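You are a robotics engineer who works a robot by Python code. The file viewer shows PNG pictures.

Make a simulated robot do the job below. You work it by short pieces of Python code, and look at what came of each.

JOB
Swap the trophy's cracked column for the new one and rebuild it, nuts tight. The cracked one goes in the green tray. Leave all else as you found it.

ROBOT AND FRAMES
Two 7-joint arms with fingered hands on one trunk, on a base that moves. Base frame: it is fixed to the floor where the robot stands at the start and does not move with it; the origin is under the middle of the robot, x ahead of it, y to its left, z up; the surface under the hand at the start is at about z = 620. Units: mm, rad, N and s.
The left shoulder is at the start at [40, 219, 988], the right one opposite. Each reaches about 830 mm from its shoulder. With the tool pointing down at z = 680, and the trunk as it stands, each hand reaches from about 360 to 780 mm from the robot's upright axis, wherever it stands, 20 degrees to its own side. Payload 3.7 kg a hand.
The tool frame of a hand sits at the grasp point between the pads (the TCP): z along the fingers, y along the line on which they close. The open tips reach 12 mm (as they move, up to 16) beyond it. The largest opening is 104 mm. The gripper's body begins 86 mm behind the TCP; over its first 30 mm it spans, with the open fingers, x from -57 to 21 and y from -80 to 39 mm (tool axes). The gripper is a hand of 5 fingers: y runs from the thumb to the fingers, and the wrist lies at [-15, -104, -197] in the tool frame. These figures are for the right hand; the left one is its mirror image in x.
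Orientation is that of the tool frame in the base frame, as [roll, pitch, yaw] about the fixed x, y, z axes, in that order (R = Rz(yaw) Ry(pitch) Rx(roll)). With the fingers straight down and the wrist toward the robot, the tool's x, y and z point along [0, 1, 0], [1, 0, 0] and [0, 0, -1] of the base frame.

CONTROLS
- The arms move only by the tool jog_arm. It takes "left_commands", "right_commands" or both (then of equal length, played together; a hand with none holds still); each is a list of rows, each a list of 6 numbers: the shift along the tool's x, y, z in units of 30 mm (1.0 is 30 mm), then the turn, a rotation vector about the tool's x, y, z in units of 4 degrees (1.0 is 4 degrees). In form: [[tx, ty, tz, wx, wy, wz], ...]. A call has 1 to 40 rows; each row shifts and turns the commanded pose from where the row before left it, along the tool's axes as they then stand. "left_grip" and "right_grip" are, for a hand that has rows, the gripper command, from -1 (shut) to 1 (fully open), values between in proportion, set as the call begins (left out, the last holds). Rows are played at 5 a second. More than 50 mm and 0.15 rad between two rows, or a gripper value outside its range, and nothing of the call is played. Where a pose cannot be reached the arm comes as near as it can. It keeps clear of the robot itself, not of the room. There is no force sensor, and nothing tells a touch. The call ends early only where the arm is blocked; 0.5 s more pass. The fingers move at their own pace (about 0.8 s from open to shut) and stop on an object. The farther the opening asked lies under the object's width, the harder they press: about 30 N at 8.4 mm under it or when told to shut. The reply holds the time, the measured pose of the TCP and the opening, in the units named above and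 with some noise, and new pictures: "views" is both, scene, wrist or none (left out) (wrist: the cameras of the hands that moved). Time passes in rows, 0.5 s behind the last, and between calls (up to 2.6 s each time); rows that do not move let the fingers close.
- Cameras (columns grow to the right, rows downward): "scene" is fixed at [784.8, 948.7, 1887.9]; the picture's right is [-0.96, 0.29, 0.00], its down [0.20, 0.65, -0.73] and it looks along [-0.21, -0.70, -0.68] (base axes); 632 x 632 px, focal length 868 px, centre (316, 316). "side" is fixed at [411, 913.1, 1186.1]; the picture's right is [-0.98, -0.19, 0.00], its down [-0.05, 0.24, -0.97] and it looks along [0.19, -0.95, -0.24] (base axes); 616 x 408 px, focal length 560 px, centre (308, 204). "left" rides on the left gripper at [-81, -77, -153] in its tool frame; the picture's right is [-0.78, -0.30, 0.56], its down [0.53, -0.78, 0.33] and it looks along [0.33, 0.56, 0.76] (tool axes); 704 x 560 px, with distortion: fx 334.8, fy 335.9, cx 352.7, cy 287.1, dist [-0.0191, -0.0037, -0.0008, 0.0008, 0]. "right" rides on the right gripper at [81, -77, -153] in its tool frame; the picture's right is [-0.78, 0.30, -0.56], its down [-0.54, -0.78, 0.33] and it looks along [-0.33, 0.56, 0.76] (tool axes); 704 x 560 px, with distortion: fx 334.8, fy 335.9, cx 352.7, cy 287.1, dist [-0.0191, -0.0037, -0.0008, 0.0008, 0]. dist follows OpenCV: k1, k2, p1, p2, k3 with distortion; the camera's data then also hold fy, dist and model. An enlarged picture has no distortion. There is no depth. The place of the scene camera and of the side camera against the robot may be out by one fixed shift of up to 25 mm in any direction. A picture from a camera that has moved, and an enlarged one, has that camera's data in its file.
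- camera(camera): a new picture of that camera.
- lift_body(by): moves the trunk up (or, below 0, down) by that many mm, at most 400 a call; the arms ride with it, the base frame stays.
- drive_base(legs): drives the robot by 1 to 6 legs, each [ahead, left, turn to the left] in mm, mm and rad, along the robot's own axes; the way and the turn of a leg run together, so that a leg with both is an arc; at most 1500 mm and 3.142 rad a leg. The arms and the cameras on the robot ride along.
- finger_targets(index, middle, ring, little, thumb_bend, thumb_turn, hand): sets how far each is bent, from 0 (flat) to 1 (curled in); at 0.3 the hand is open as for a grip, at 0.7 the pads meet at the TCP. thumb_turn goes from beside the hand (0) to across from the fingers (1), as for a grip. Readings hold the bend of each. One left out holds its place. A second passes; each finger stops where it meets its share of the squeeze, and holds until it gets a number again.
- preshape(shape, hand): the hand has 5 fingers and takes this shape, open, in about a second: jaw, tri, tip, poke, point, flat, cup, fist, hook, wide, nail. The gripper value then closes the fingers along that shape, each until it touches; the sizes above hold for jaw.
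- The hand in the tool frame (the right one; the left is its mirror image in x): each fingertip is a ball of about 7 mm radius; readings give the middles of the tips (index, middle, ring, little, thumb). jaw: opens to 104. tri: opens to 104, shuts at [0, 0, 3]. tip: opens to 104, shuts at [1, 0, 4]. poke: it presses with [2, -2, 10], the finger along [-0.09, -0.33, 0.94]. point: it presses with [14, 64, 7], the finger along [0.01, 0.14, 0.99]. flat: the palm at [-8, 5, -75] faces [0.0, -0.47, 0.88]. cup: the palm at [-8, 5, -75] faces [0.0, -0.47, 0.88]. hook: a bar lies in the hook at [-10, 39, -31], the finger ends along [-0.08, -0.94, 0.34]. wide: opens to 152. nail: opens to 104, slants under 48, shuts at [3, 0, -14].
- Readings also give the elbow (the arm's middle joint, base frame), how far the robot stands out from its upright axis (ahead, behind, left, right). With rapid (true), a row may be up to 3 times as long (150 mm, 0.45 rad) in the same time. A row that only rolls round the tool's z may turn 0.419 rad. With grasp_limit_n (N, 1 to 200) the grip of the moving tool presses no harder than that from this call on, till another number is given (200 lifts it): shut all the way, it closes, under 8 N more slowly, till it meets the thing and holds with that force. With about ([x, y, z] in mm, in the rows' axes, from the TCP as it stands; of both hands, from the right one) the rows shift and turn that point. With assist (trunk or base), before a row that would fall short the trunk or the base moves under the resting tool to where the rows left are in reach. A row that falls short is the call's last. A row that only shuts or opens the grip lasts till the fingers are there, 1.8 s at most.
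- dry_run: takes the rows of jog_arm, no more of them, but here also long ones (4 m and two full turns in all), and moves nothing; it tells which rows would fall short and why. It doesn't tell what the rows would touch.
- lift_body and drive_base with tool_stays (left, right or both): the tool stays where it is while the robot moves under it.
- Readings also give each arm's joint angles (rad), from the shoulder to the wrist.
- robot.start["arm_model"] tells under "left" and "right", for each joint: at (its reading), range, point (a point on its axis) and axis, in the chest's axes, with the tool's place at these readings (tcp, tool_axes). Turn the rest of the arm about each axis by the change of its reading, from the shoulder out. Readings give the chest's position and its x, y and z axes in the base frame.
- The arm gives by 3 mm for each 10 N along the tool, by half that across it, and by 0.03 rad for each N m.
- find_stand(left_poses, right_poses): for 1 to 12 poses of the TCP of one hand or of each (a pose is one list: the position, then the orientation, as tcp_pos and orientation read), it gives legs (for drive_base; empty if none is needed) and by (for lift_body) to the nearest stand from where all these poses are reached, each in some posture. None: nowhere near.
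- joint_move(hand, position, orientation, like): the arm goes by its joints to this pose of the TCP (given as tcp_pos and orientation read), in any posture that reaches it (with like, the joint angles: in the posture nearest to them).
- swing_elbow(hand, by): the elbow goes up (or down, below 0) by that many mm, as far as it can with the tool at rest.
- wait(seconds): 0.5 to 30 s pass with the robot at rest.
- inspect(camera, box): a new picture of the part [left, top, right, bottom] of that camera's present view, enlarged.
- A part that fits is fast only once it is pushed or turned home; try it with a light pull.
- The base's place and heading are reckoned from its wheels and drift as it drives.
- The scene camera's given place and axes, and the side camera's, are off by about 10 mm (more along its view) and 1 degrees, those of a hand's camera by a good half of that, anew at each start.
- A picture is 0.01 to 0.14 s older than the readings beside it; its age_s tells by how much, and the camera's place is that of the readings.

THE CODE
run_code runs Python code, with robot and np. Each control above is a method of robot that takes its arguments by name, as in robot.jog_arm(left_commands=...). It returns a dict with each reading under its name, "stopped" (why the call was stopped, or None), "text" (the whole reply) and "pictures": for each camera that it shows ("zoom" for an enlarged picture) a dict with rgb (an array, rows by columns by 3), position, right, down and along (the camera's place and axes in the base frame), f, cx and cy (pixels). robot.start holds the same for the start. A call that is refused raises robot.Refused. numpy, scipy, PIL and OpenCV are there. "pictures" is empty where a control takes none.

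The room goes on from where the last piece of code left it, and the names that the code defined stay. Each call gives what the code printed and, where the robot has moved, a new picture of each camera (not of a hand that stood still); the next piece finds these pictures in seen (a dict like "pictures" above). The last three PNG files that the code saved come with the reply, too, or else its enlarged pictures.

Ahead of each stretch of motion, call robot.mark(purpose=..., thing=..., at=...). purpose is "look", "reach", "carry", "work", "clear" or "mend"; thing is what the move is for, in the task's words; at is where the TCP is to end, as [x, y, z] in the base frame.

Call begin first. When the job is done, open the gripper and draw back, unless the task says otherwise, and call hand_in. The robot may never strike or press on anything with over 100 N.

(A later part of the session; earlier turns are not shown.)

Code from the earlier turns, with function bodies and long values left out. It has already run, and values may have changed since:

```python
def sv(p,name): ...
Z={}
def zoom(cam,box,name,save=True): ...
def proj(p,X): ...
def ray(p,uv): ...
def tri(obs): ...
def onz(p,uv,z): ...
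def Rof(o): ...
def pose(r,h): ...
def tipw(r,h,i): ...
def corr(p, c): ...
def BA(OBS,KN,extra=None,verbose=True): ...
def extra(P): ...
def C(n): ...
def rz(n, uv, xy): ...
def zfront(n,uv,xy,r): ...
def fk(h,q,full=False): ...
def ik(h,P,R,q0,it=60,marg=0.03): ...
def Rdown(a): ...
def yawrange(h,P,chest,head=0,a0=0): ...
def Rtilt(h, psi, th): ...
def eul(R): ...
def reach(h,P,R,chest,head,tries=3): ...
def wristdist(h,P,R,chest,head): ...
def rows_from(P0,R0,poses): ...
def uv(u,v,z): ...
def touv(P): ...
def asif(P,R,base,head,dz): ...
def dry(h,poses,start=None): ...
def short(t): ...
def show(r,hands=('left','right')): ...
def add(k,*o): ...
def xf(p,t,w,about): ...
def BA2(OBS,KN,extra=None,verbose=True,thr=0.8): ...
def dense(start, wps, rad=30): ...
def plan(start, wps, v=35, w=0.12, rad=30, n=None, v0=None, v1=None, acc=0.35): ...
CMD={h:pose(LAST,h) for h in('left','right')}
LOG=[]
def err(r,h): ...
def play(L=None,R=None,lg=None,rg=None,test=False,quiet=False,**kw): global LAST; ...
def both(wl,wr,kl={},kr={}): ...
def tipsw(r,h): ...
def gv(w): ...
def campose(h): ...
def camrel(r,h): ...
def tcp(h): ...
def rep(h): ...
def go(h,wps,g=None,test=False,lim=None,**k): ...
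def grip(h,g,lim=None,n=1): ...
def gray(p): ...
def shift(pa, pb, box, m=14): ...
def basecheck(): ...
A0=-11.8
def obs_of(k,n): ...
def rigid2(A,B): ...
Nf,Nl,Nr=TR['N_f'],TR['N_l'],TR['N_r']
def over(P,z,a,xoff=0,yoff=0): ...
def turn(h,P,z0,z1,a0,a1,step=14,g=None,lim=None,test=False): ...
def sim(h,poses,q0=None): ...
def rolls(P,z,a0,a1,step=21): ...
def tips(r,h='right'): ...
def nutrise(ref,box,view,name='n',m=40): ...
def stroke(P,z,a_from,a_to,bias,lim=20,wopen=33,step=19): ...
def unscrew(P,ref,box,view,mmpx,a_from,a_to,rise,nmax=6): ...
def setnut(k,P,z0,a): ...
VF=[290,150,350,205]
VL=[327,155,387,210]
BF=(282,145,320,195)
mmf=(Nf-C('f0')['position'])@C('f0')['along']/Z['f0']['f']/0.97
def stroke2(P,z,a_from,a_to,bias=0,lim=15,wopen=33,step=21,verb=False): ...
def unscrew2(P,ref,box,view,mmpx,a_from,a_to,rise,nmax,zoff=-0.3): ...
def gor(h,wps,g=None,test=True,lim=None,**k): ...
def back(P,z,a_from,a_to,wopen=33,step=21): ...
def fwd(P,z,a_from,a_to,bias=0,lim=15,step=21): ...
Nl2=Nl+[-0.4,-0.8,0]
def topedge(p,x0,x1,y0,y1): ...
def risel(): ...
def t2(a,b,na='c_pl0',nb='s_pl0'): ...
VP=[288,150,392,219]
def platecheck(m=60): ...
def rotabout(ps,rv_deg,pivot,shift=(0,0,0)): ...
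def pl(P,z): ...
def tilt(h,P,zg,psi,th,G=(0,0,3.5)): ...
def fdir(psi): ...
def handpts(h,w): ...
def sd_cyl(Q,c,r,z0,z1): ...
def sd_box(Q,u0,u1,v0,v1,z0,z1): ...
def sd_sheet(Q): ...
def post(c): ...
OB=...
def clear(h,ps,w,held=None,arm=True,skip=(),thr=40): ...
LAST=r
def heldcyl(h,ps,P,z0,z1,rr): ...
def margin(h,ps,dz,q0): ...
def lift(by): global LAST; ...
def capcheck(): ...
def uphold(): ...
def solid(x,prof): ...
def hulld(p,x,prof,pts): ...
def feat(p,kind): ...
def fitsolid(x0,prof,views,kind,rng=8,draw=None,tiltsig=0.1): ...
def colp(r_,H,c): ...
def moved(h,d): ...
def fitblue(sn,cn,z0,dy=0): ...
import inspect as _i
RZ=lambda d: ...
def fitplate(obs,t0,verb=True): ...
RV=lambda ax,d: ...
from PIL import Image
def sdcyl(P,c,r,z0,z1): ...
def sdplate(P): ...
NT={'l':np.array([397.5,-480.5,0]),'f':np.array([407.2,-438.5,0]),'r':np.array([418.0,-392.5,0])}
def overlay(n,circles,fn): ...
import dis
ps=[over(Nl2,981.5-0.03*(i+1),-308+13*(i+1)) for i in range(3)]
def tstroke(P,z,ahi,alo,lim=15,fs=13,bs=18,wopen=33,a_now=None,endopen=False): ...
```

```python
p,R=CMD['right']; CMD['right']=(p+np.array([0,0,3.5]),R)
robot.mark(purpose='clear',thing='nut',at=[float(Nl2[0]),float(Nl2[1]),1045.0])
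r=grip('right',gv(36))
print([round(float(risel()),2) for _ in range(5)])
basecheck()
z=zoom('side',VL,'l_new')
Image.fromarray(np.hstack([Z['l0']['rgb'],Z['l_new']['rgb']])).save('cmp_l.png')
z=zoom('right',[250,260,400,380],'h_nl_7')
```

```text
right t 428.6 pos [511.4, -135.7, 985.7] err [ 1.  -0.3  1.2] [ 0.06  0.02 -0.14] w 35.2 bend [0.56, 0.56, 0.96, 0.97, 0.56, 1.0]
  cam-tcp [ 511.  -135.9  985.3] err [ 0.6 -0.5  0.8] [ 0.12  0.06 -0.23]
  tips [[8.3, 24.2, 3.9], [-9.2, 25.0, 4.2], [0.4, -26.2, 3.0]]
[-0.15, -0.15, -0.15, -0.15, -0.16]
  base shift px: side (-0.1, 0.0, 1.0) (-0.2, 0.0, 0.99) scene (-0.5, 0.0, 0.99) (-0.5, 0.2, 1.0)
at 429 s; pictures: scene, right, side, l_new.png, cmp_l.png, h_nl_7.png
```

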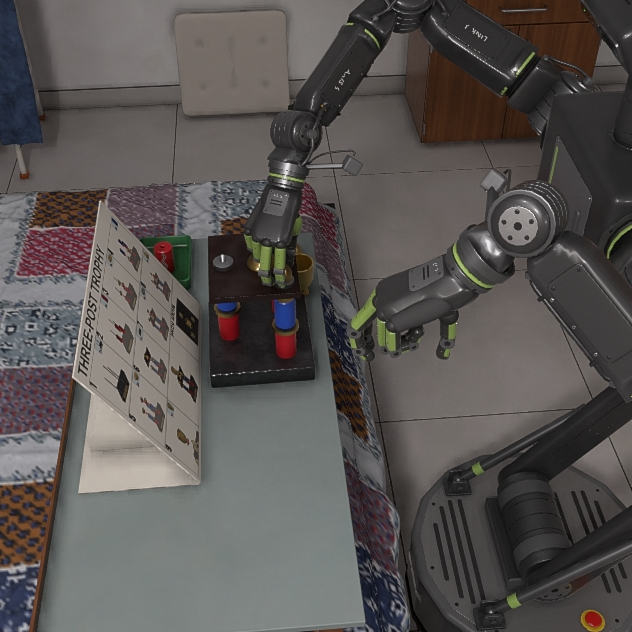

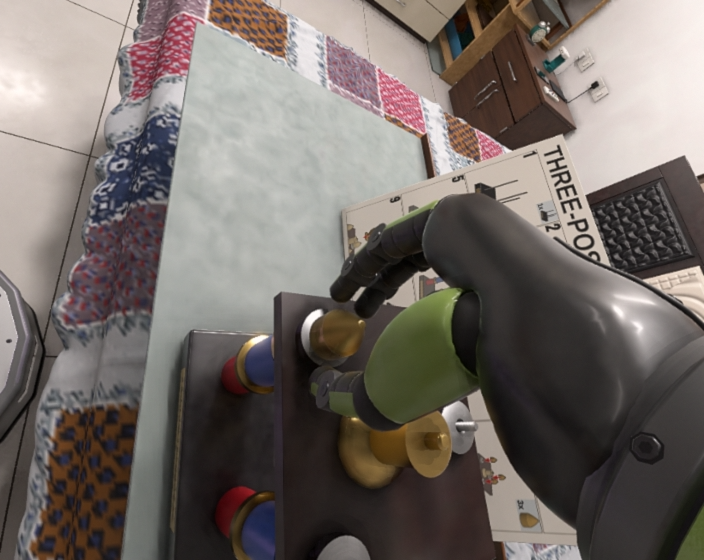

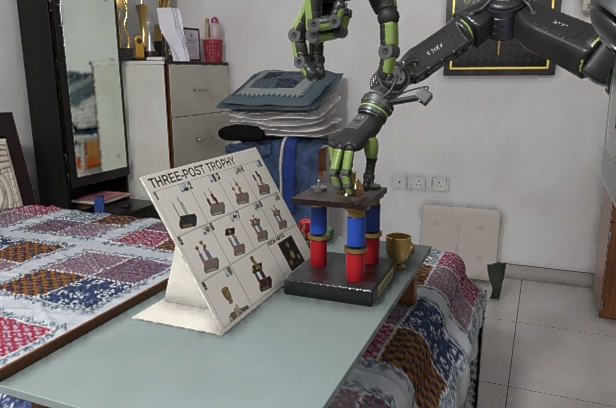

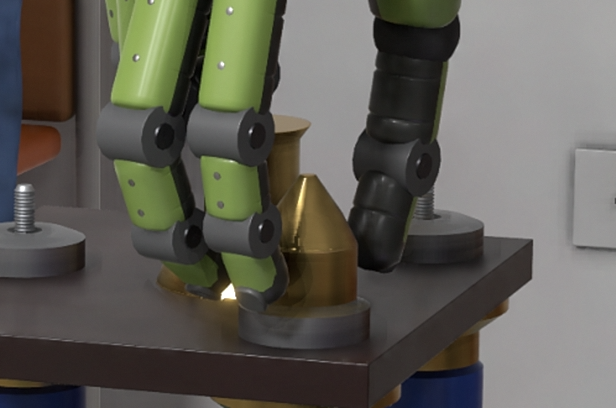

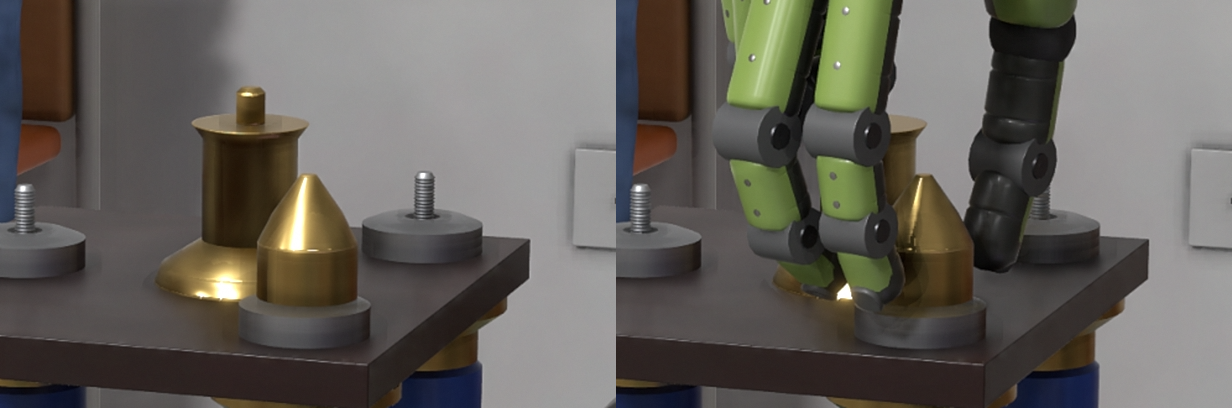

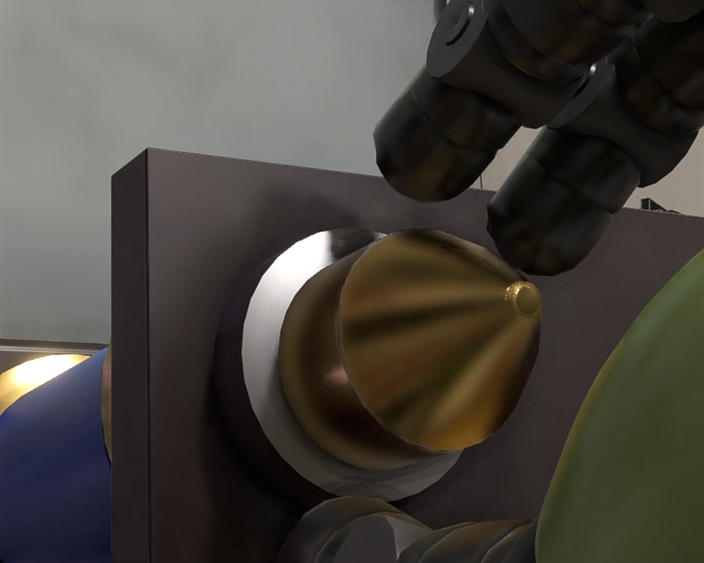

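```python
OB['nut_l']=lambda P: np.minimum(sdcyl(P,Nl,13,969,986),sdcyl(P,Nl,6,969,1004))
OB['nuts']=lambda P: np.minimum.reduce([sdcyl(P,NT[k],13,764,798) for k in ('f','r')])
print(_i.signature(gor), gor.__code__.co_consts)
NT['f']=np.array([407.8,-439.0,0]); NT['r']=np.array([418.7,-392.2,0])
wps=[over(Nl2,1045,-308),over(uv(500,-120,0),1052,-215),over(uv(492,-240,0),1020,-120),over(NT['f'],900,-35),over(NT['f'],830,A0),over(NT['f'],775.6,A0)]
ps=plan(CMD['right'],wps,v=45,w=0.30,rad=30,v1=5)
clear('right',ps,42)
for p,R in ps: print(np.round(p,1),np.round(np.degrees(np.arctan2(R[1,1],R[0,1])),1))
play(R=ps,test=True)
```

```text
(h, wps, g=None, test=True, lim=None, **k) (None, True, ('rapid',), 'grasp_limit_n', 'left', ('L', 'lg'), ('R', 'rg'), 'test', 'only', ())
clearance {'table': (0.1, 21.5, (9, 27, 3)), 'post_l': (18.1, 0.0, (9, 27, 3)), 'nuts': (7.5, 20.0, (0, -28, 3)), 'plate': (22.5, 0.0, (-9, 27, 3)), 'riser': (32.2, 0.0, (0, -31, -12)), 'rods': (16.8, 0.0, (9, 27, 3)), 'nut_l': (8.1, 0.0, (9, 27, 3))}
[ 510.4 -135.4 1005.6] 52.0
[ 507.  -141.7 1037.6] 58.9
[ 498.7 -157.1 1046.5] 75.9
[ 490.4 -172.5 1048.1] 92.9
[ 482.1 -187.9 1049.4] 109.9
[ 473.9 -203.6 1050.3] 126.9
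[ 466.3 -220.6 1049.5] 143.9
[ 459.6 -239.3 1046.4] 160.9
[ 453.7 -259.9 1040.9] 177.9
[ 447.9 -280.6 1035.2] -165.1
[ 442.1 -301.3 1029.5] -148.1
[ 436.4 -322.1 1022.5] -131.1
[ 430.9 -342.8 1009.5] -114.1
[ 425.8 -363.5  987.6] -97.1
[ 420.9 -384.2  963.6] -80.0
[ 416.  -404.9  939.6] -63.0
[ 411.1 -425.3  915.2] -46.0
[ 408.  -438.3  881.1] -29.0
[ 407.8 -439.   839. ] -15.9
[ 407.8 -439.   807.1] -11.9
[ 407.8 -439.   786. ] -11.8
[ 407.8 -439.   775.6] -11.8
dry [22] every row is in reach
at 429 s; pictures: scene, side
```

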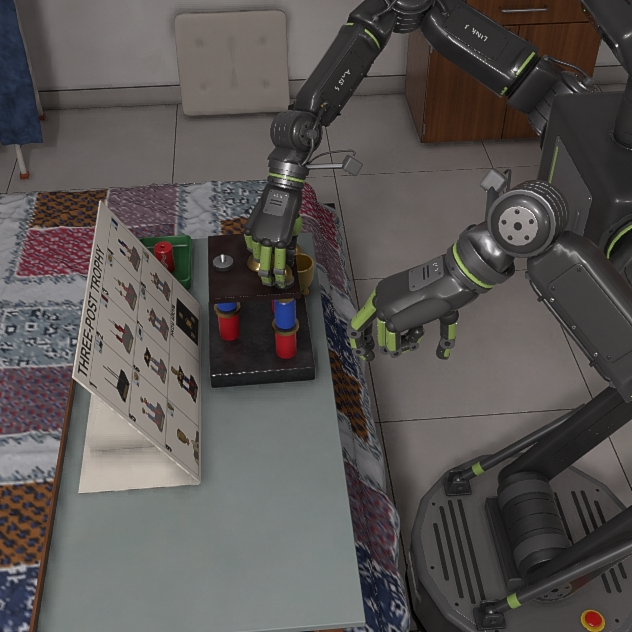

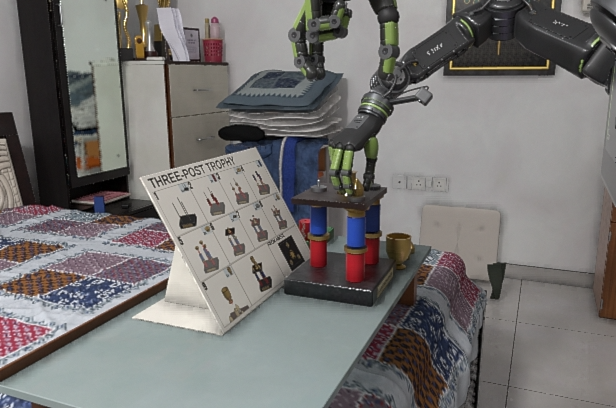

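```python
ps=plan(CMD['right'],wps[:-2]+[over(NT['f'],825,A0)],v=45,w=0.30,rad=30,v1=16)
robot.mark(purpose='reach',thing='nut',at=[float(NT['f'][0]),float(NT['f'][1]),776.0])
r=play(R=ps,rg=gv(44),rapid=True); rep('right')
e=np.array(r['right_tcp_pos'])-CMD['right'][0]
z=zoom('right',[230,280,380,400],'h_nf')
if not r['stopped'] and np.abs(e).max()<3.2:
    r=go('right',[over(NT['f'],775.8,A0)],v=16,v1=5)
    if abs(r['right_tcp_pos'][2]-776.7)<3:
        r=grip('right',-1,lim=15)
z=zoom('right',[250,260,400,380],'h_nf_g')
z=zoom('side',VP,'s_after_l')
```

```text
right t 433.8 pos [407.7, -437.0, 825.0] err [-0.1  2.   0. ] [-0.15  0.12 -0.28] w 42.9 bend [0.53, 0.53, 0.95, 0.97, 0.54, 1.0]
  cam-tcp [ 407.2 -437.4  824.2] err [-0.6  1.6 -0.8] [ 0.03  0.02 -0.35]
right t 435.2 pos [406.5, -435.9, 776.2] err [-1.3  3.1  0.4] [-0.16  0.07 -0.28] w 42.9 bend [0.53, 0.53, 0.95, 0.97, 0.54, 1.0]
  cam-tcp [ 407.4 -436.7  775.8] err [-0.4  2.3  0. ] [-0.13  0.01 -0.47]
right t 437.4 pos [406.8, -436.4, 776.4] err [-1.   2.6  0.6] [-0.15  0.12 -0.28] w 17.4 bend [0.66, 0.63, 1.0, 1.0, 0.62, 1.0]
  cam-tcp [ 407.7 -437.1  777.3] err [-0.1  1.9  1.5] [-0.06  0.06 -0.4 ]
  tips [[8.5, 13.5, 4.4], [-10.0, 15.7, 3.8], [0.4, -17.8, 2.6]]
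at 437 s; pictures: scene, right, side, h_nf.png, h_nf_g.png, s_after_l.png
```

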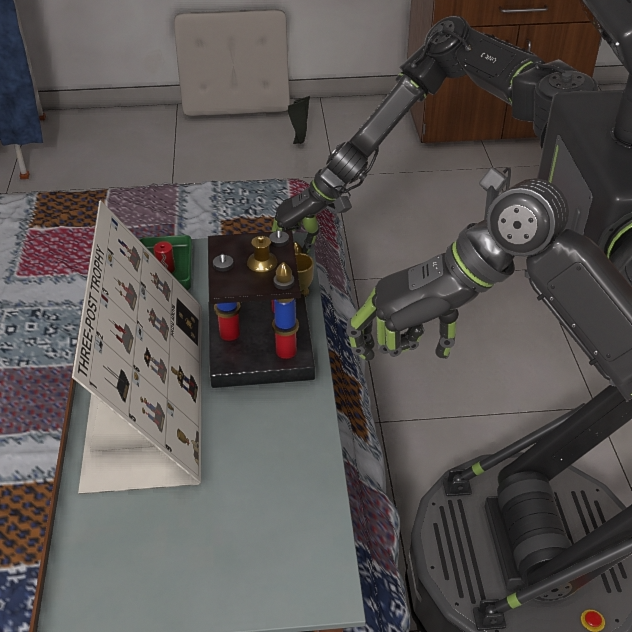

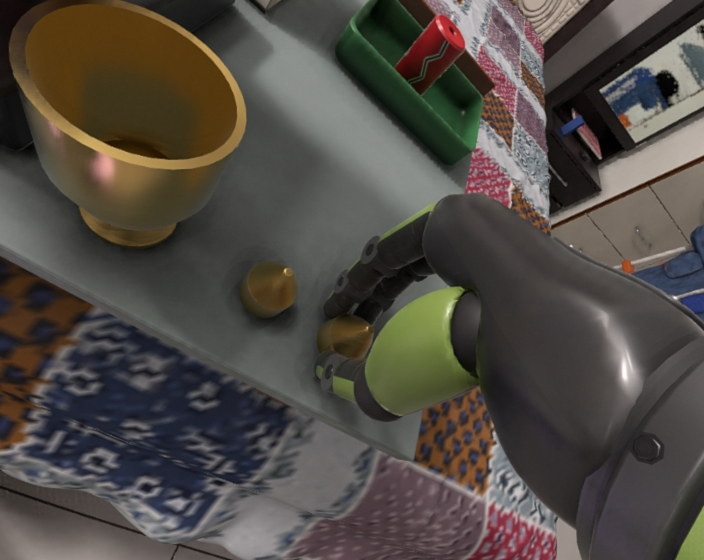

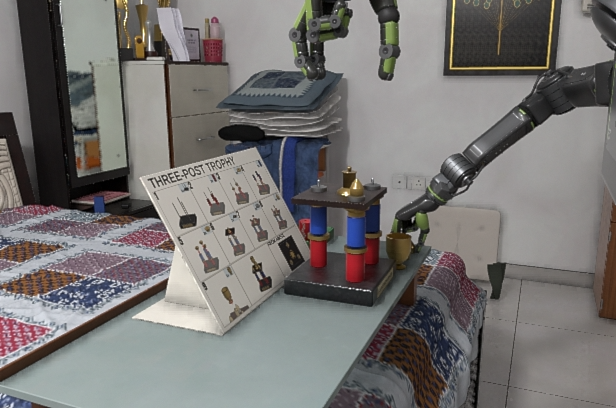

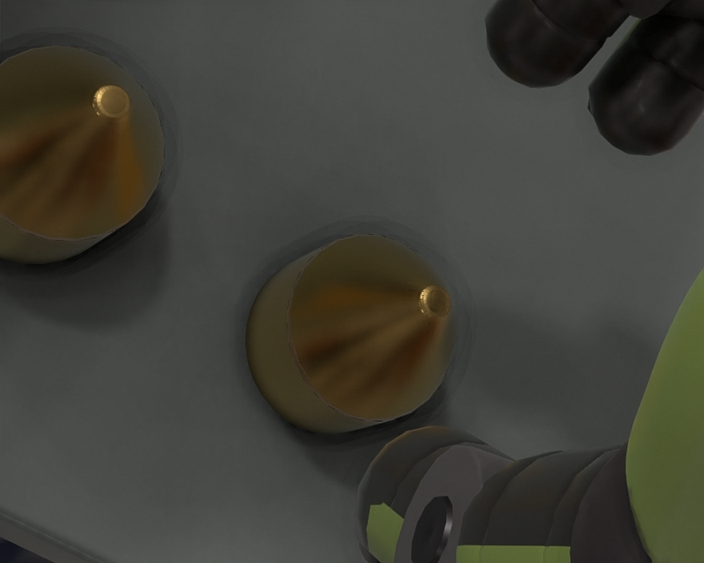

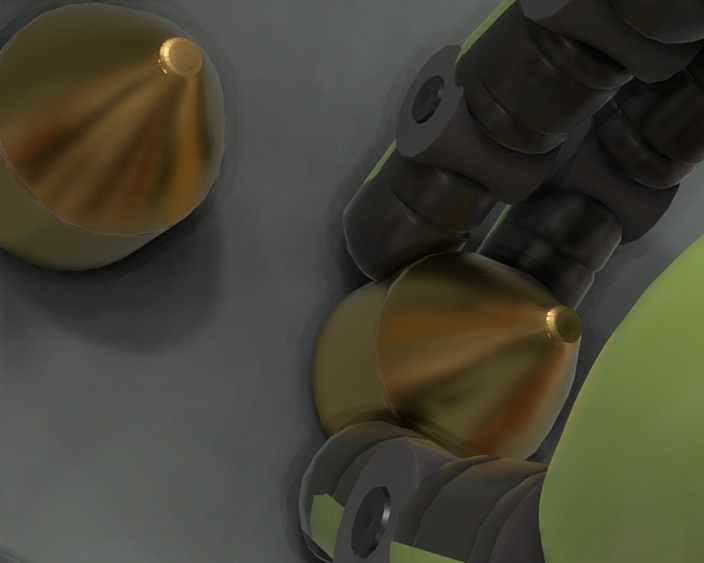

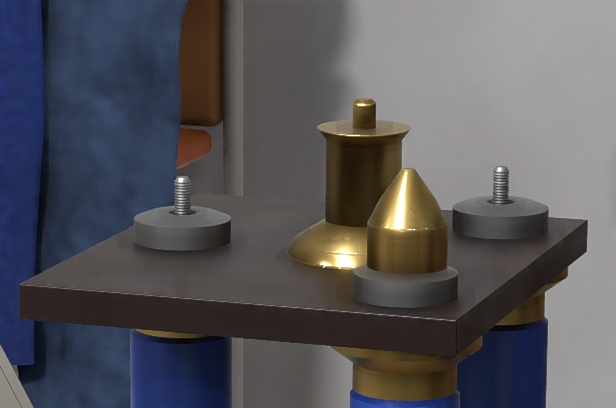

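```python
for i,(h,cm,r) in enumerate(LOG):
    if h=='right' and np.hypot(*(cm[0][:2]-Nf[:2]))<5:
        p,R=cm
        print(i,round(r['t'],1),np.round(p,1),round(np.degrees(np.arctan2(R[1,1],R[0,1]))),np.round(np.array(r['right_tcp_pos'])-p,1),r['right_grip_width'])
OB['nuts']=lambda P: sdcyl(P,NT['r'],13,764,798)
wps=[over(NT['f'],850,A0),over(uv(560,-290,0),1005,A0+10),over(uv(625,-170,0),1042,10),over(Nf,1036,20),over(Nf,1003,20)]
ps=plan(CMD['right'],wps,v=42,w=0.14,rad=35,v1=5)
clear('right',ps,20)
for p,R in ps: print(np.round(p,1),np.round(touv(p),1))
ok=play(R=ps,test=True)
```

```text
33 89.1 [ 597.1 -209.8  981. ] -108 [ 1.8  1.6 -0.8] 43.6
34 91.0 [ 597.1 -209.8  981. ] -108 [ 2.  -0.  -0.3] 17.9
35 93.5 [ 597.1 -209.8  981. ] 20 [-1.8  2.4  0.1] 14.5
36 97.2 [ 597.1 -209.8  981.5] -108 [0.7 1.1 0.8] 32.0
37 100.5 [ 597.1 -209.8  981.5] 20 [-0.5 -0.2  0.8] 20.6
38 103.4 [ 597.1 -209.8  981.5] -108 [0.7 1.4 0.6] 34.9
39 106.6 [ 597.1 -209.8  981.5] 20 [0.4 1.  0.6] 21.1
40 109.7 [ 597.1 -209.8  982.5] -108 [0.5 1.3 0.1] 33.3
41 112.8 [ 597.1 -209.8  982.5] 20 [-1.1  0.5  1.7] 19.2
42 115.7 [ 597.1 -209.8  982.5] -108 [0.6 1.1 0.8] 33.5
43 118.6 [ 597.1 -209.8  982.5] 20 [-0.7 -0.1  0.9] 20.1
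44 121.5 [ 597.1 -209.8  982.5] -108 [-0.6  0.2  0.7] 34.5
45 124.8 [ 597.1 -209.8  982.5] 20 [-1.  -1.   0.7] 20.0
46 128.0 [ 597.1 -209.8  983.5] -108 [1.1 0.6 1.8] 34.6
47 131.3 [ 597.1 -209.8  983.5] 20 [-0.9  0.4  1.7] 19.7
48 134.4 [ 597.1 -209.8  983.5] -108 [-0.9  0.8  0. ] 34.5
49 137.3 [ 597.1 -209.8  983.5] 20 [-0.7  1.2  0.1] 20.0
50 140.4 [ 597.1 -209.8  983.5] -108 [0.4 0.5 1.4] 33.6
51 143.3 [ 597.1 -209.8  983.5] 20 [-0.   0.6  1.2] 19.8
52 147.0 [ 597.1 -209.8  984.5] -108 [ 0.7 -0.5  0.8] 31.4
53 150.1 [ 597.1 -209.8  984.5] 20 [-0.7  0.7  1.3] 17.2
54 153.2 [ 597.1 -209.8  985.5] -108 [-0.  -0.2  1.5] 33.2
55 156.7 [ 597.1 -209.8  989.5] 20 [-0.2  0.4  1.4] 16.4
clearance {'table': (9.5, 0.0, (9, 16, 3)), 'post_f': (13.0, 14.5, (0, -17, 3)), 'nuts': (21.3, 0.5, (9, 16, 3)), 'plate': (30.5, 14.5, (9, 16, 3)), 'riser': (24.5, 14.5, (0, -28, -18)), 'rods': (13.4, 14.5, (0, -17, 3))}
[ 407.8 -439.   794.3] [ 489.  -346.3  794.3]
[ 408.2 -438.8  825.9] [ 489.3 -346.1  825.9]
[ 416.5 -434.6  864.3] [ 496.6 -340.3  864.3]
[ 433.5 -426.1  899.1] [ 511.5 -328.5  899.1]
[ 451.4 -417.2  933.4] [ 527.2 -316.   933.4]
[ 469.3 -408.2  967.6] [ 542.9 -303.6  967.6]
[ 489.4 -394.7  998.7] [ 559.8 -286.3  998.7]
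[ 513.9 -368.9 1015.5] [ 578.4 -256.  1015.5]
[ 538.6 -339.6 1025.9] [ 596.7 -222.3 1025.9]
[ 563.  -309.9 1035.9] [ 614.5 -188.2 1035.9]
[ 580.8 -274.9 1040.1] [ 624.8 -150.3 1040.1]
[ 590.1 -239.4 1038. ] [ 626.5 -113.7 1038. ]
[ 596.1 -214.2 1029.5] [ 627.3  -87.7 1029.5]
[ 597.1 -209.8 1012.3] [ 627.4  -83.2 1012.3]
[ 597.1 -209.8 1003. ] [ 627.4  -83.2 1003. ]
dry [15] every row is in reach
at 437 s; pictures: scene, side
```

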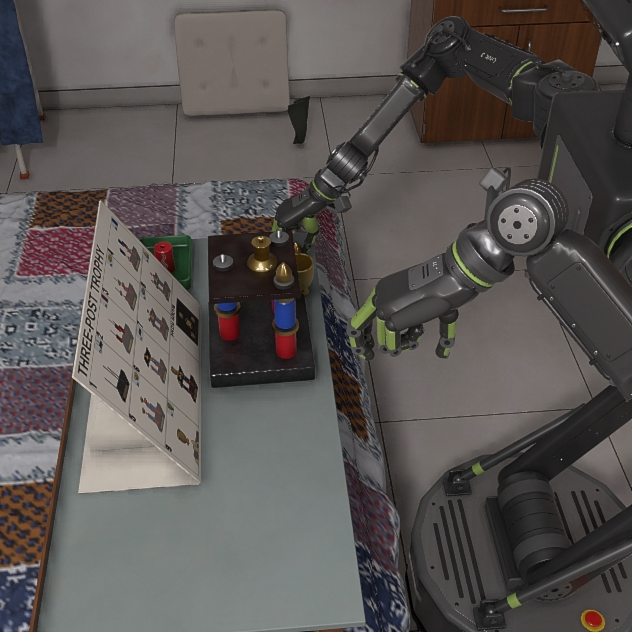

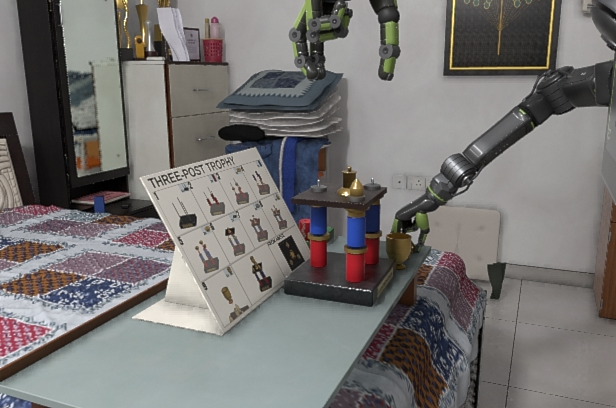

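```python
robot.mark(purpose='carry',thing='nut',at=[float(Nf[0]),float(Nf[1]),984.5])
r=play(R=ps); rep('right'); print(tips(r,'right'))
z=zoom('side',[290,156,350,196],'s_nf_h')
z=zoom('scene',[198,225,246,273],'c_nf_h')
z=zoom('right',[250,270,400,390],'h_nf_h')
```

```text
right t 441.7 pos [598.1, -211.2, 1002.3] err [ 1.  -1.4 -0.7] [ 0.02  0.11 -0.22] w 17.2 bend [0.66, 0.63, 1.0, 1.0, 0.62, 1.0]
  cam-tcp [ 598.8 -210.5 1003.3] err [ 1.7 -0.7  0.3] [ 0.09  0.05 -0.32]
[[8.4, 11.0, 3.5], [-10.0, 15.7, 3.8], [0.4, -17.8, 2.6]]
at 442 s; pictures: scene, right, side, s_nf_h.png, c_nf_h.png, h_nf_h.png
```

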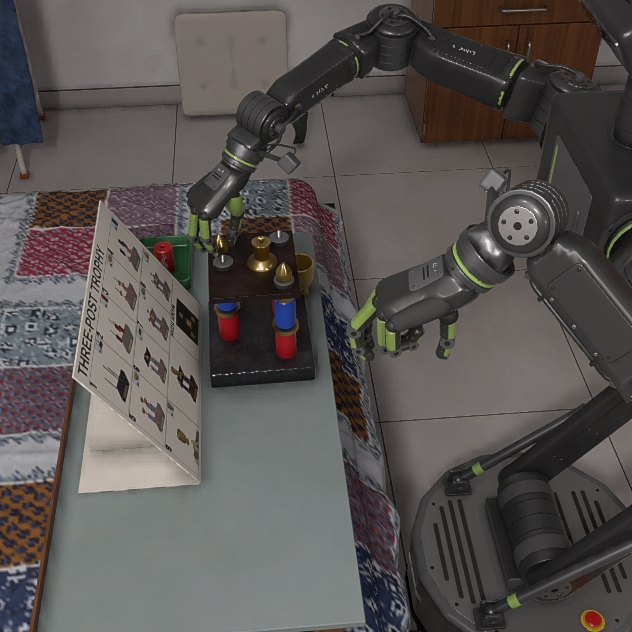

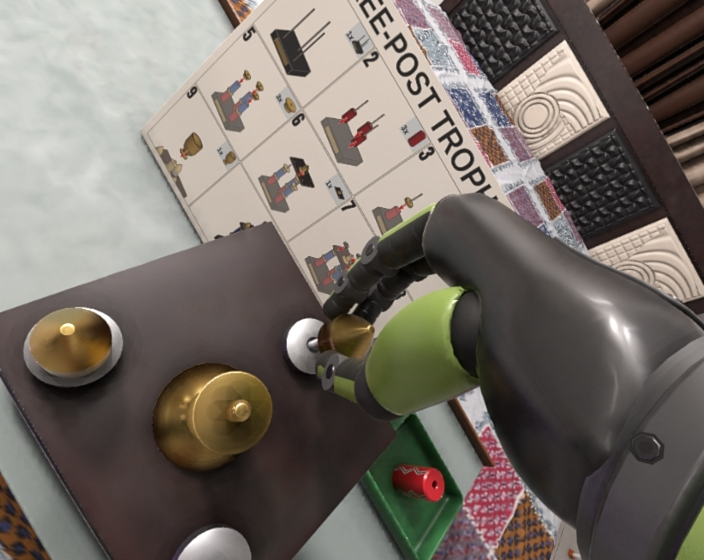

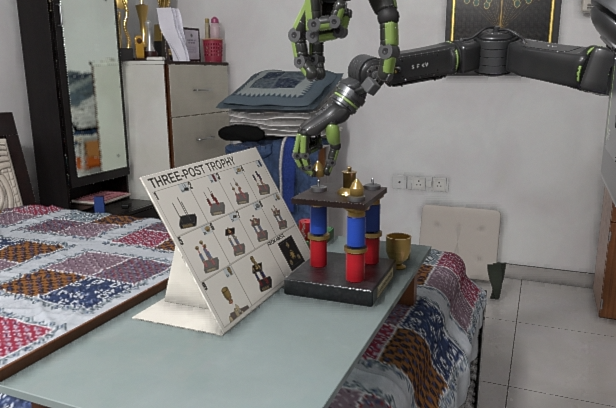

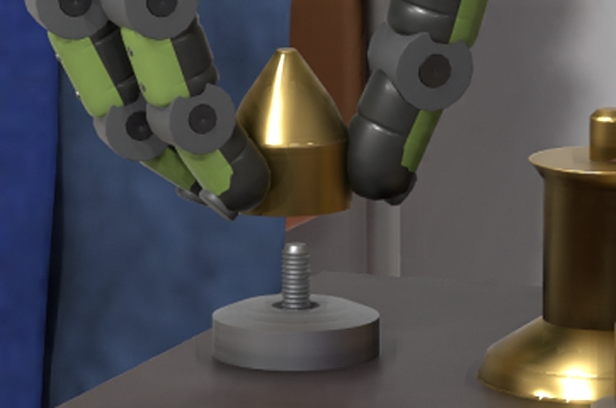

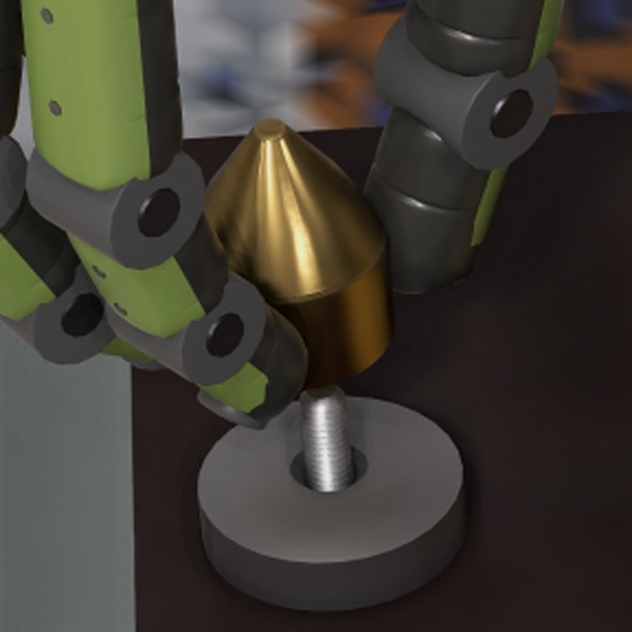

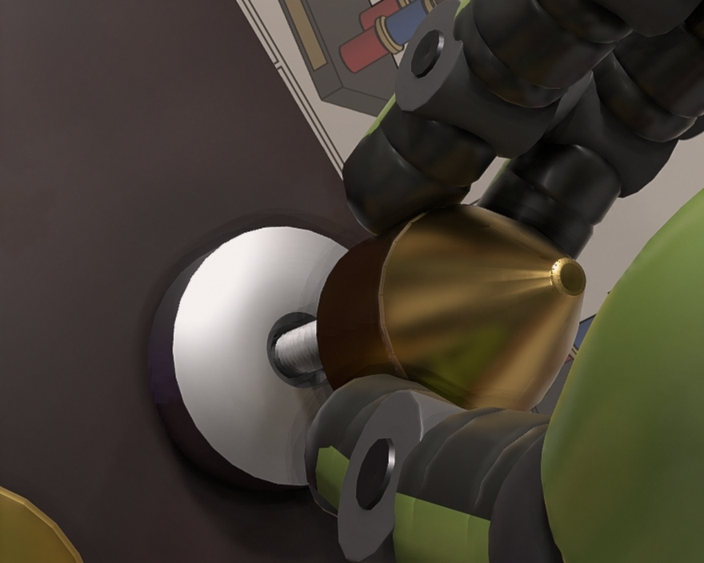

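```python
cs,ch,cc=C('s_nf_h'),C('h_nf_h'),C('c_nf_h')
for nm,a,b in (('tip s+c',(cs,(286,49)),(cc,(270,127))),('tip s+h',(cs,(286,49)),(ch,(569,276))),('rod s+c',(cs,(296,304)),(cc,(329,470))),('rod s+h',(cs,(296,304)),(ch,(298,349))),('rodtip s+c',(cs,(295,244)),(cc,(322,392)))):
    P,e=tri([a,b]); print(nm,np.round(P,1),np.round(e,2))
```

```text
tip s+c [ 599.8 -213.5 1023.7] [0.03 0.03]
tip s+h [ 600.  -214.9 1023.4] [0.14 0.14]
rod s+c [ 597.3 -208.1  972.3] [0.31 0.31]
rod s+h [ 597.2 -209.8  972. ] [0.17 0.17]
rodtip s+c [ 597.3 -208.3  984.7] [0.1 0.1]
at 442 s; pictures: none, as the robot has not moved
```

```python
Q=Nf+np.array([-2.2,4.4,0])
ps=[over(Nf+np.array([-1.5,3.0,0]),1002,20),over(Q,1000,20),over(Q,998.5,20)]
r=play(R=ps); rep('right'); print(tips(r,'right'))
z=zoom('side',[290,156,350,196],'s_nf_h')
z=zoom('scene',[198,225,246,273],'c_nf_h')
z=zoom('right',[250,270,400,390],'h_nf_h')
```

```text
right t 442.4 pos [594.9, -205.4, 1000.2] err [-0.  -0.   1.7] [ 0.13  0.14 -0.22] w 17.2 bend [0.66, 0.63, 1.0, 1.0, 0.62, 1.0]
  cam-tcp [ 597.5 -206.2 1000.1] err [ 2.6 -0.9  1.6] [ 0.17  0.08 -0.26]
[[8.4, 11.0, 3.5], [-10.0, 15.7, 3.8], [0.4, -17.8, 2.6]]
at 442 s; pictures: scene, right, side, s_nf_h.png, c_nf_h.png, h_nf_h.png
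```

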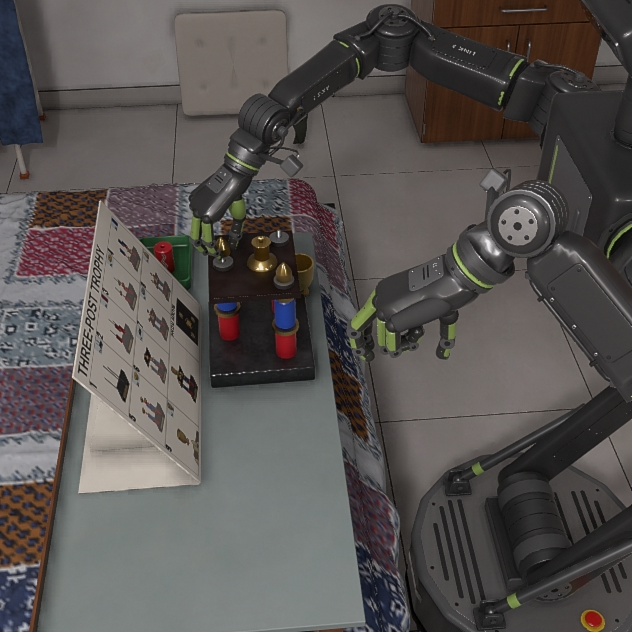

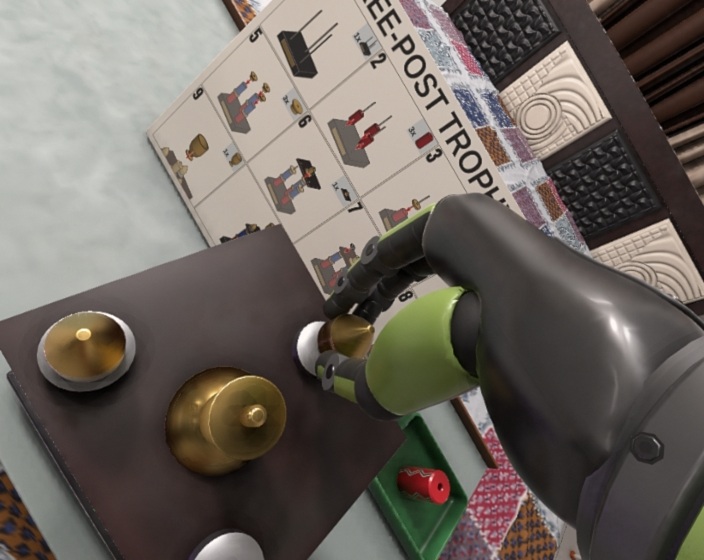

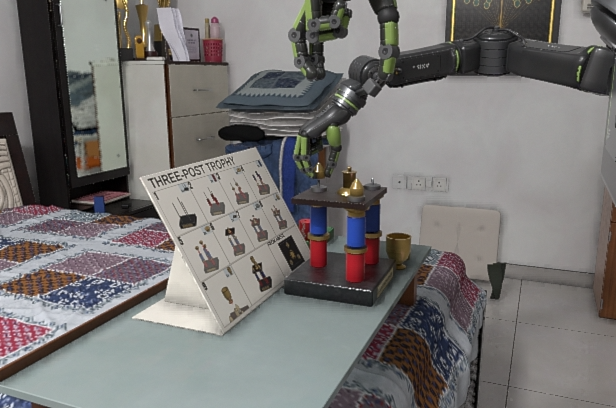

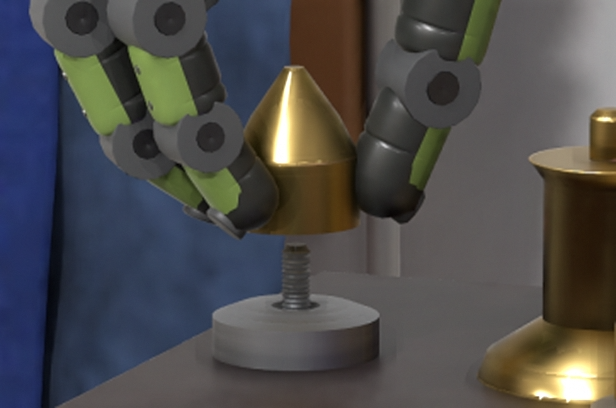

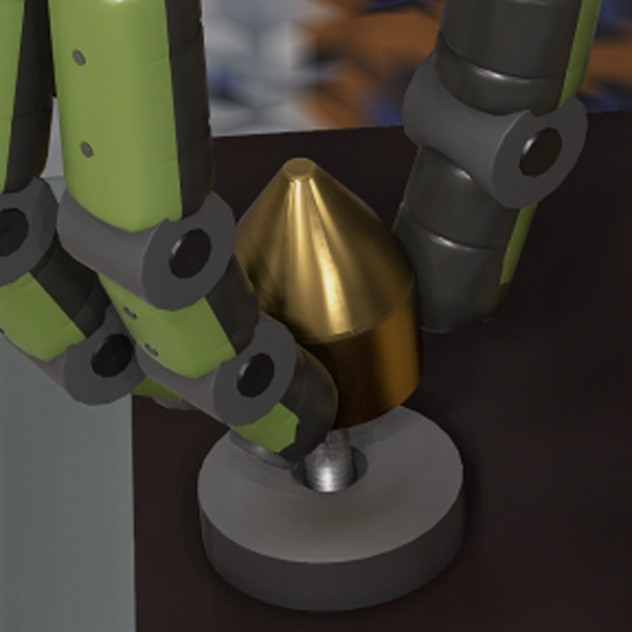

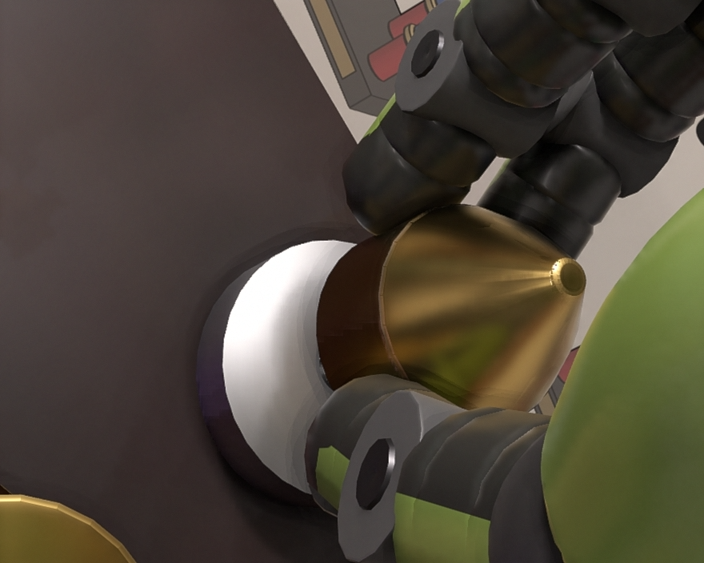

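```python
cs,cc=C('s_nf_h'),C('c_nf_h')
P,e=tri([(cs,(293,67)),(cc,(300,166))]); print(np.round(P,1),e)
d=np.array([597.3,-208.4,0])-P; d[2]=0; print(d)
if np.linalg.norm(d)<1.8:
    Q=Q+0.6*d
    ps=[over(Q,zz,20) for zz in (996,993,990)]
    r=play(R=ps); rep('right'); print(tips(r,'right'))
    z=zoom('side',[290,156,350,196],'s_nf_h2')
    z=zoom('right',[250,270,400,390],'h_nf_h2')
```

```text
[ 597.4 -208.  1020.9] [0.07657686039388399, 0.07657686039388209]
[-0.14631217 -0.35362057  0.        ]
right t 443.3 pos [596.0, -206.7, 991.0] err [ 1.2 -1.1  1. ] [ 0.13  0.14 -0.22] w 17.2 bend [0.66, 0.63, 1.0, 1.0, 0.62, 1.0]
  cam-tcp [ 597.3 -205.9  990.2] err [ 2.5 -0.3  0.2] [ 0.06  0.13 -0.28]
[[8.4, 11.0, 3.5], [-10.0, 15.7, 3.8], [0.4, -17.8, 2.6]]
at 443 s; pictures: scene, right, side, s_nf_h2.png, h_nf_h2.png
```

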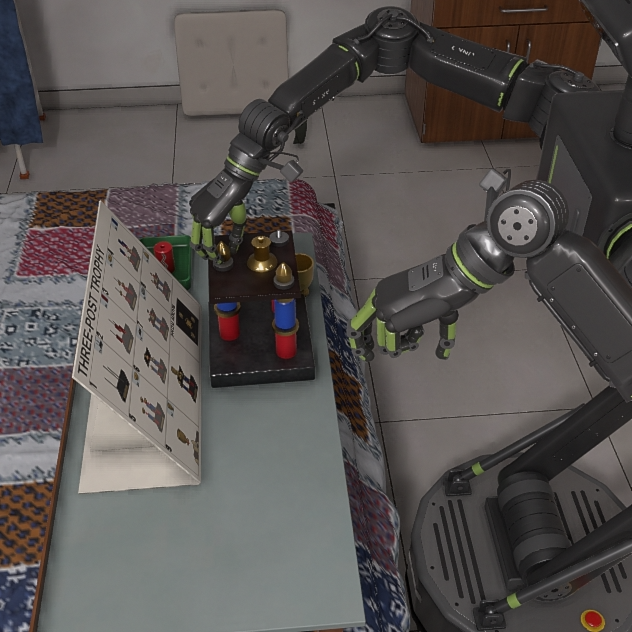

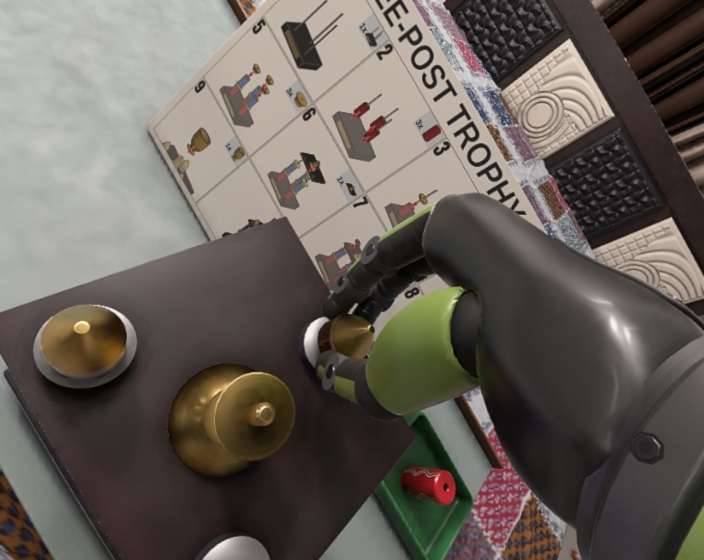

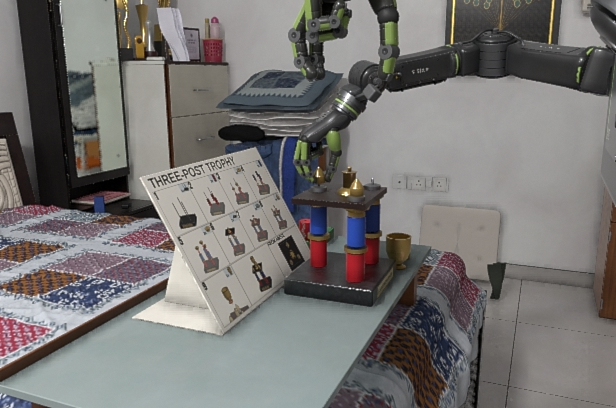

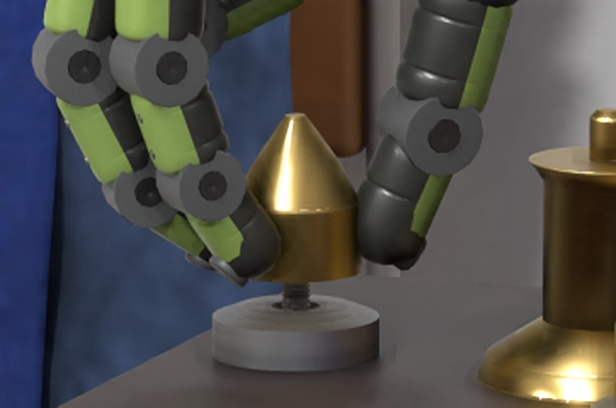

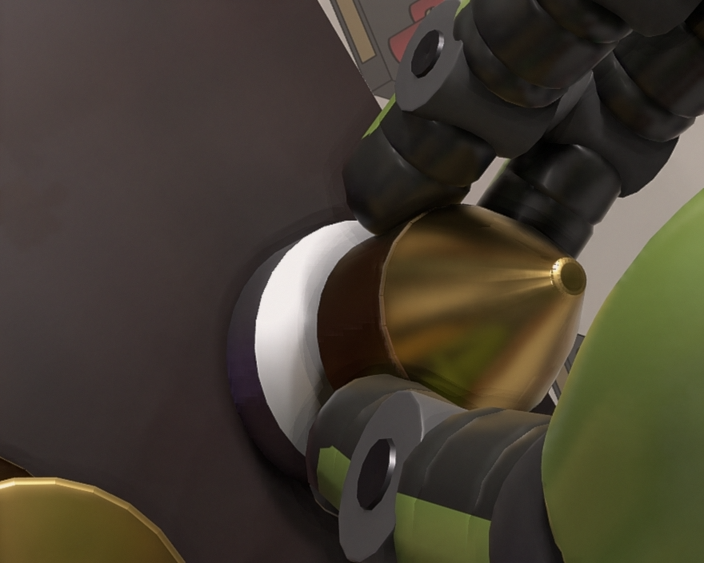

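```python
robot.mark(purpose='work',thing='nut',at=[float(Nf[0]),float(Nf[1]),984.0])
off=lambda a: Rdown(a)@np.array([3.0,0.4,0])
c0=Q-off(20); c0[2]=0; c1=np.array([Nf[0]-0.3,Nf[1],0]); print(c0,c1)
ps=[over(Q,zz,20) for zz in (987,984)]
aa=np.linspace(20,-108,17)[1:]
for i,a in enumerate(aa):
    s=min(1,(i+1)/8); ps.append(over(c0+(c1-c0)*s+off(a),984,a))
r=play(R=ps); rep('right'); print(tips(r,'right'))
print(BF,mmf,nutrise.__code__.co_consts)
print(nutrise('f0',BF,VF))
z=zoom('side',[290,156,350,196],'s_nf_1')
```

```text
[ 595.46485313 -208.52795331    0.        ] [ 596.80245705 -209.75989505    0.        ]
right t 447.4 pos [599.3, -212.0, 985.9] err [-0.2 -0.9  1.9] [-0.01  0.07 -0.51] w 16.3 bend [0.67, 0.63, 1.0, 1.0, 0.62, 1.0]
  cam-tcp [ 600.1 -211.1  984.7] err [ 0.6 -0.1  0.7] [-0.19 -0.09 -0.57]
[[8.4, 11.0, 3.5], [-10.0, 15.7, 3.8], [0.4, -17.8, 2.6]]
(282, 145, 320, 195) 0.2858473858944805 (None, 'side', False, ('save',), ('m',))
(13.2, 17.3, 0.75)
at 447 s; pictures: scene, right, side, s_nf_1.png
```

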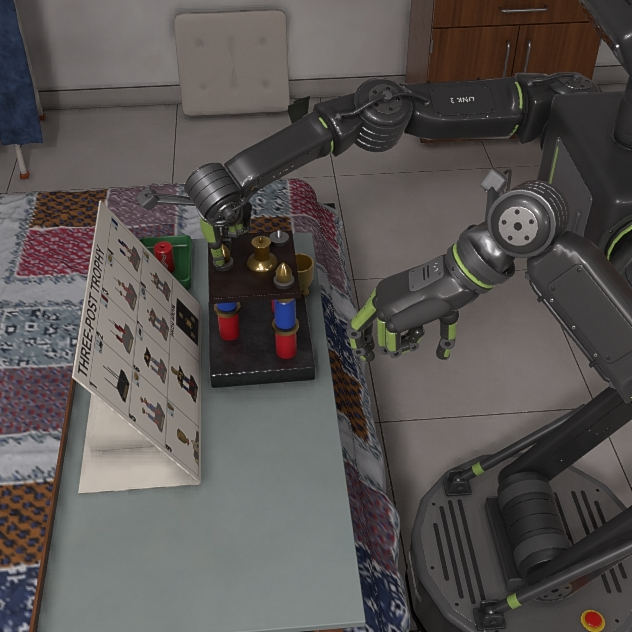

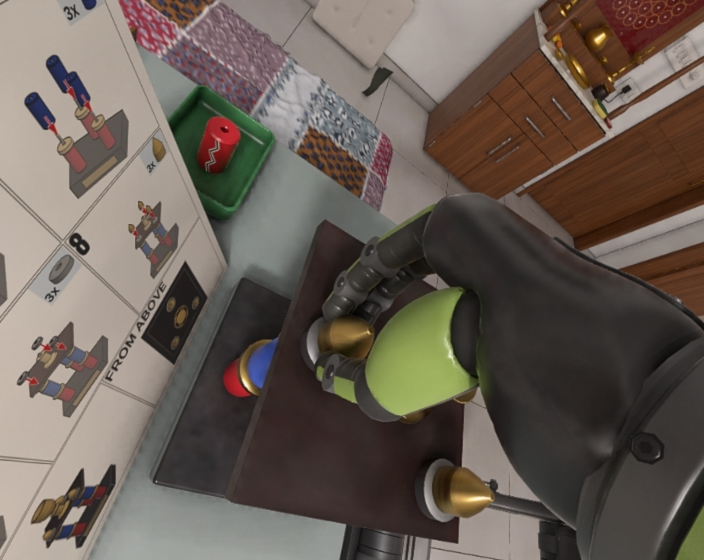

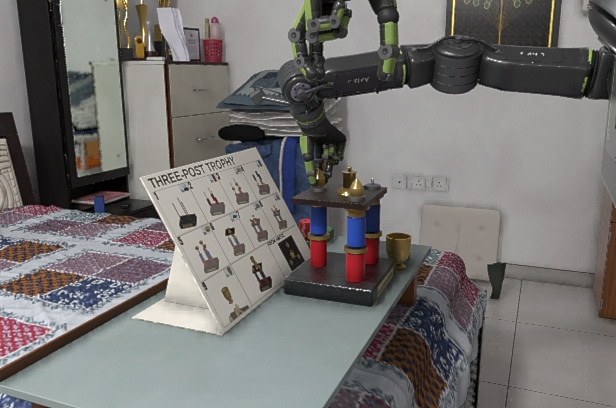

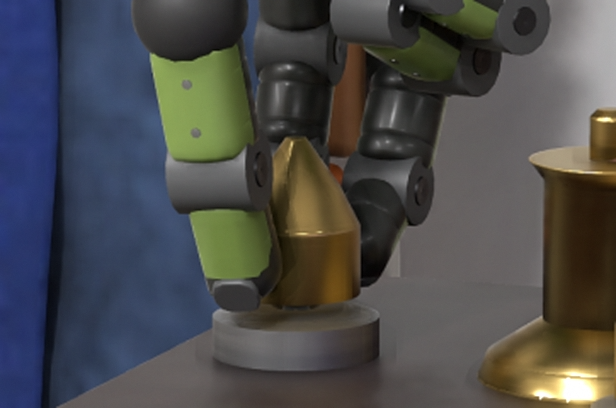

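```python
def a_of(R): return np.degrees(np.arctan2(R[1,1],R[0,1]))
def tback(P,z,a_now,ahi,bs=21,wopen=33):
    p0=CMD['right'][0]
    if abs(z-p0[2])<0.45: z=p0[2]
    tgt=over(P,z,a_now)[0]
    ps=[]
    if np.linalg.norm(tgt-p0)>0.05:
        a_now=a_now+6; ps=[over(P,z,a_now)]
    n=int(np.ceil(abs(ahi-a_now)/bs))
    ps+=[over(P,z,a) for a in np.linspace(a_now,ahi,n+1)[1:]]
    return play(R=ps,rg=gv(wopen),quiet=True)
def tfwd(P,ahi,alo,lim=15,fs=21):
    z=CMD['right'][0][2]
    n=int(np.ceil(abs(ahi-alo)/fs))
    ps=[CMD['right']]*2+[over(P,z,a) for a in np.linspace(ahi,alo,n+1)[1:]]
    r=play(R=ps,rg=-1,grasp_limit_n=lim)
    print('   ',tips(r,'right'))
    return r
def risef():
    s=nutrise('f0',BF,VF); return round(-s[1]*mmf,2),s
Nf2=c1.copy()
r=tback(Nf2,983.5,-108,20,wopen=35); print(err(r,'right'),risef())
r=tfwd(Nf2,20,-108)
r=tback(Nf2,983.5,-108,20); print(err(r,'right'),risef())
z=zoom('side',VF,'f_new')
Image.fromarray(np.hstack([Z['f0']['rgb'],Z['f_new']['rgb']])).save('cmp_f.png')
```

```text
(array([-0.5, -0.1,  0.3]), array([-0.21,  0.08, -0.51])) (np.float64(2.66), (0.1, -9.3, 0.97))
right t 452.6 pos [597.9, -209.7, 983.8] err [1.1 0.1 0.3] [-0.38  0.25 -0.56] w 17.1 bend [0.64, 0.64, 1.0, 1.0, 0.63, 1.0]
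    [[9.0, 14.6, 3.6], [-8.8, 15.1, 4.2], [-0.4, -16.9, 2.9]]
(array([ 1.5, -0.5,  1.6]), array([-0.19,  0.03, -0.22])) (np.float64(2.37), (0.1, -8.3, 0.97))
at 455 s; pictures: scene, right, side, f_new.png, cmp_f.png
```

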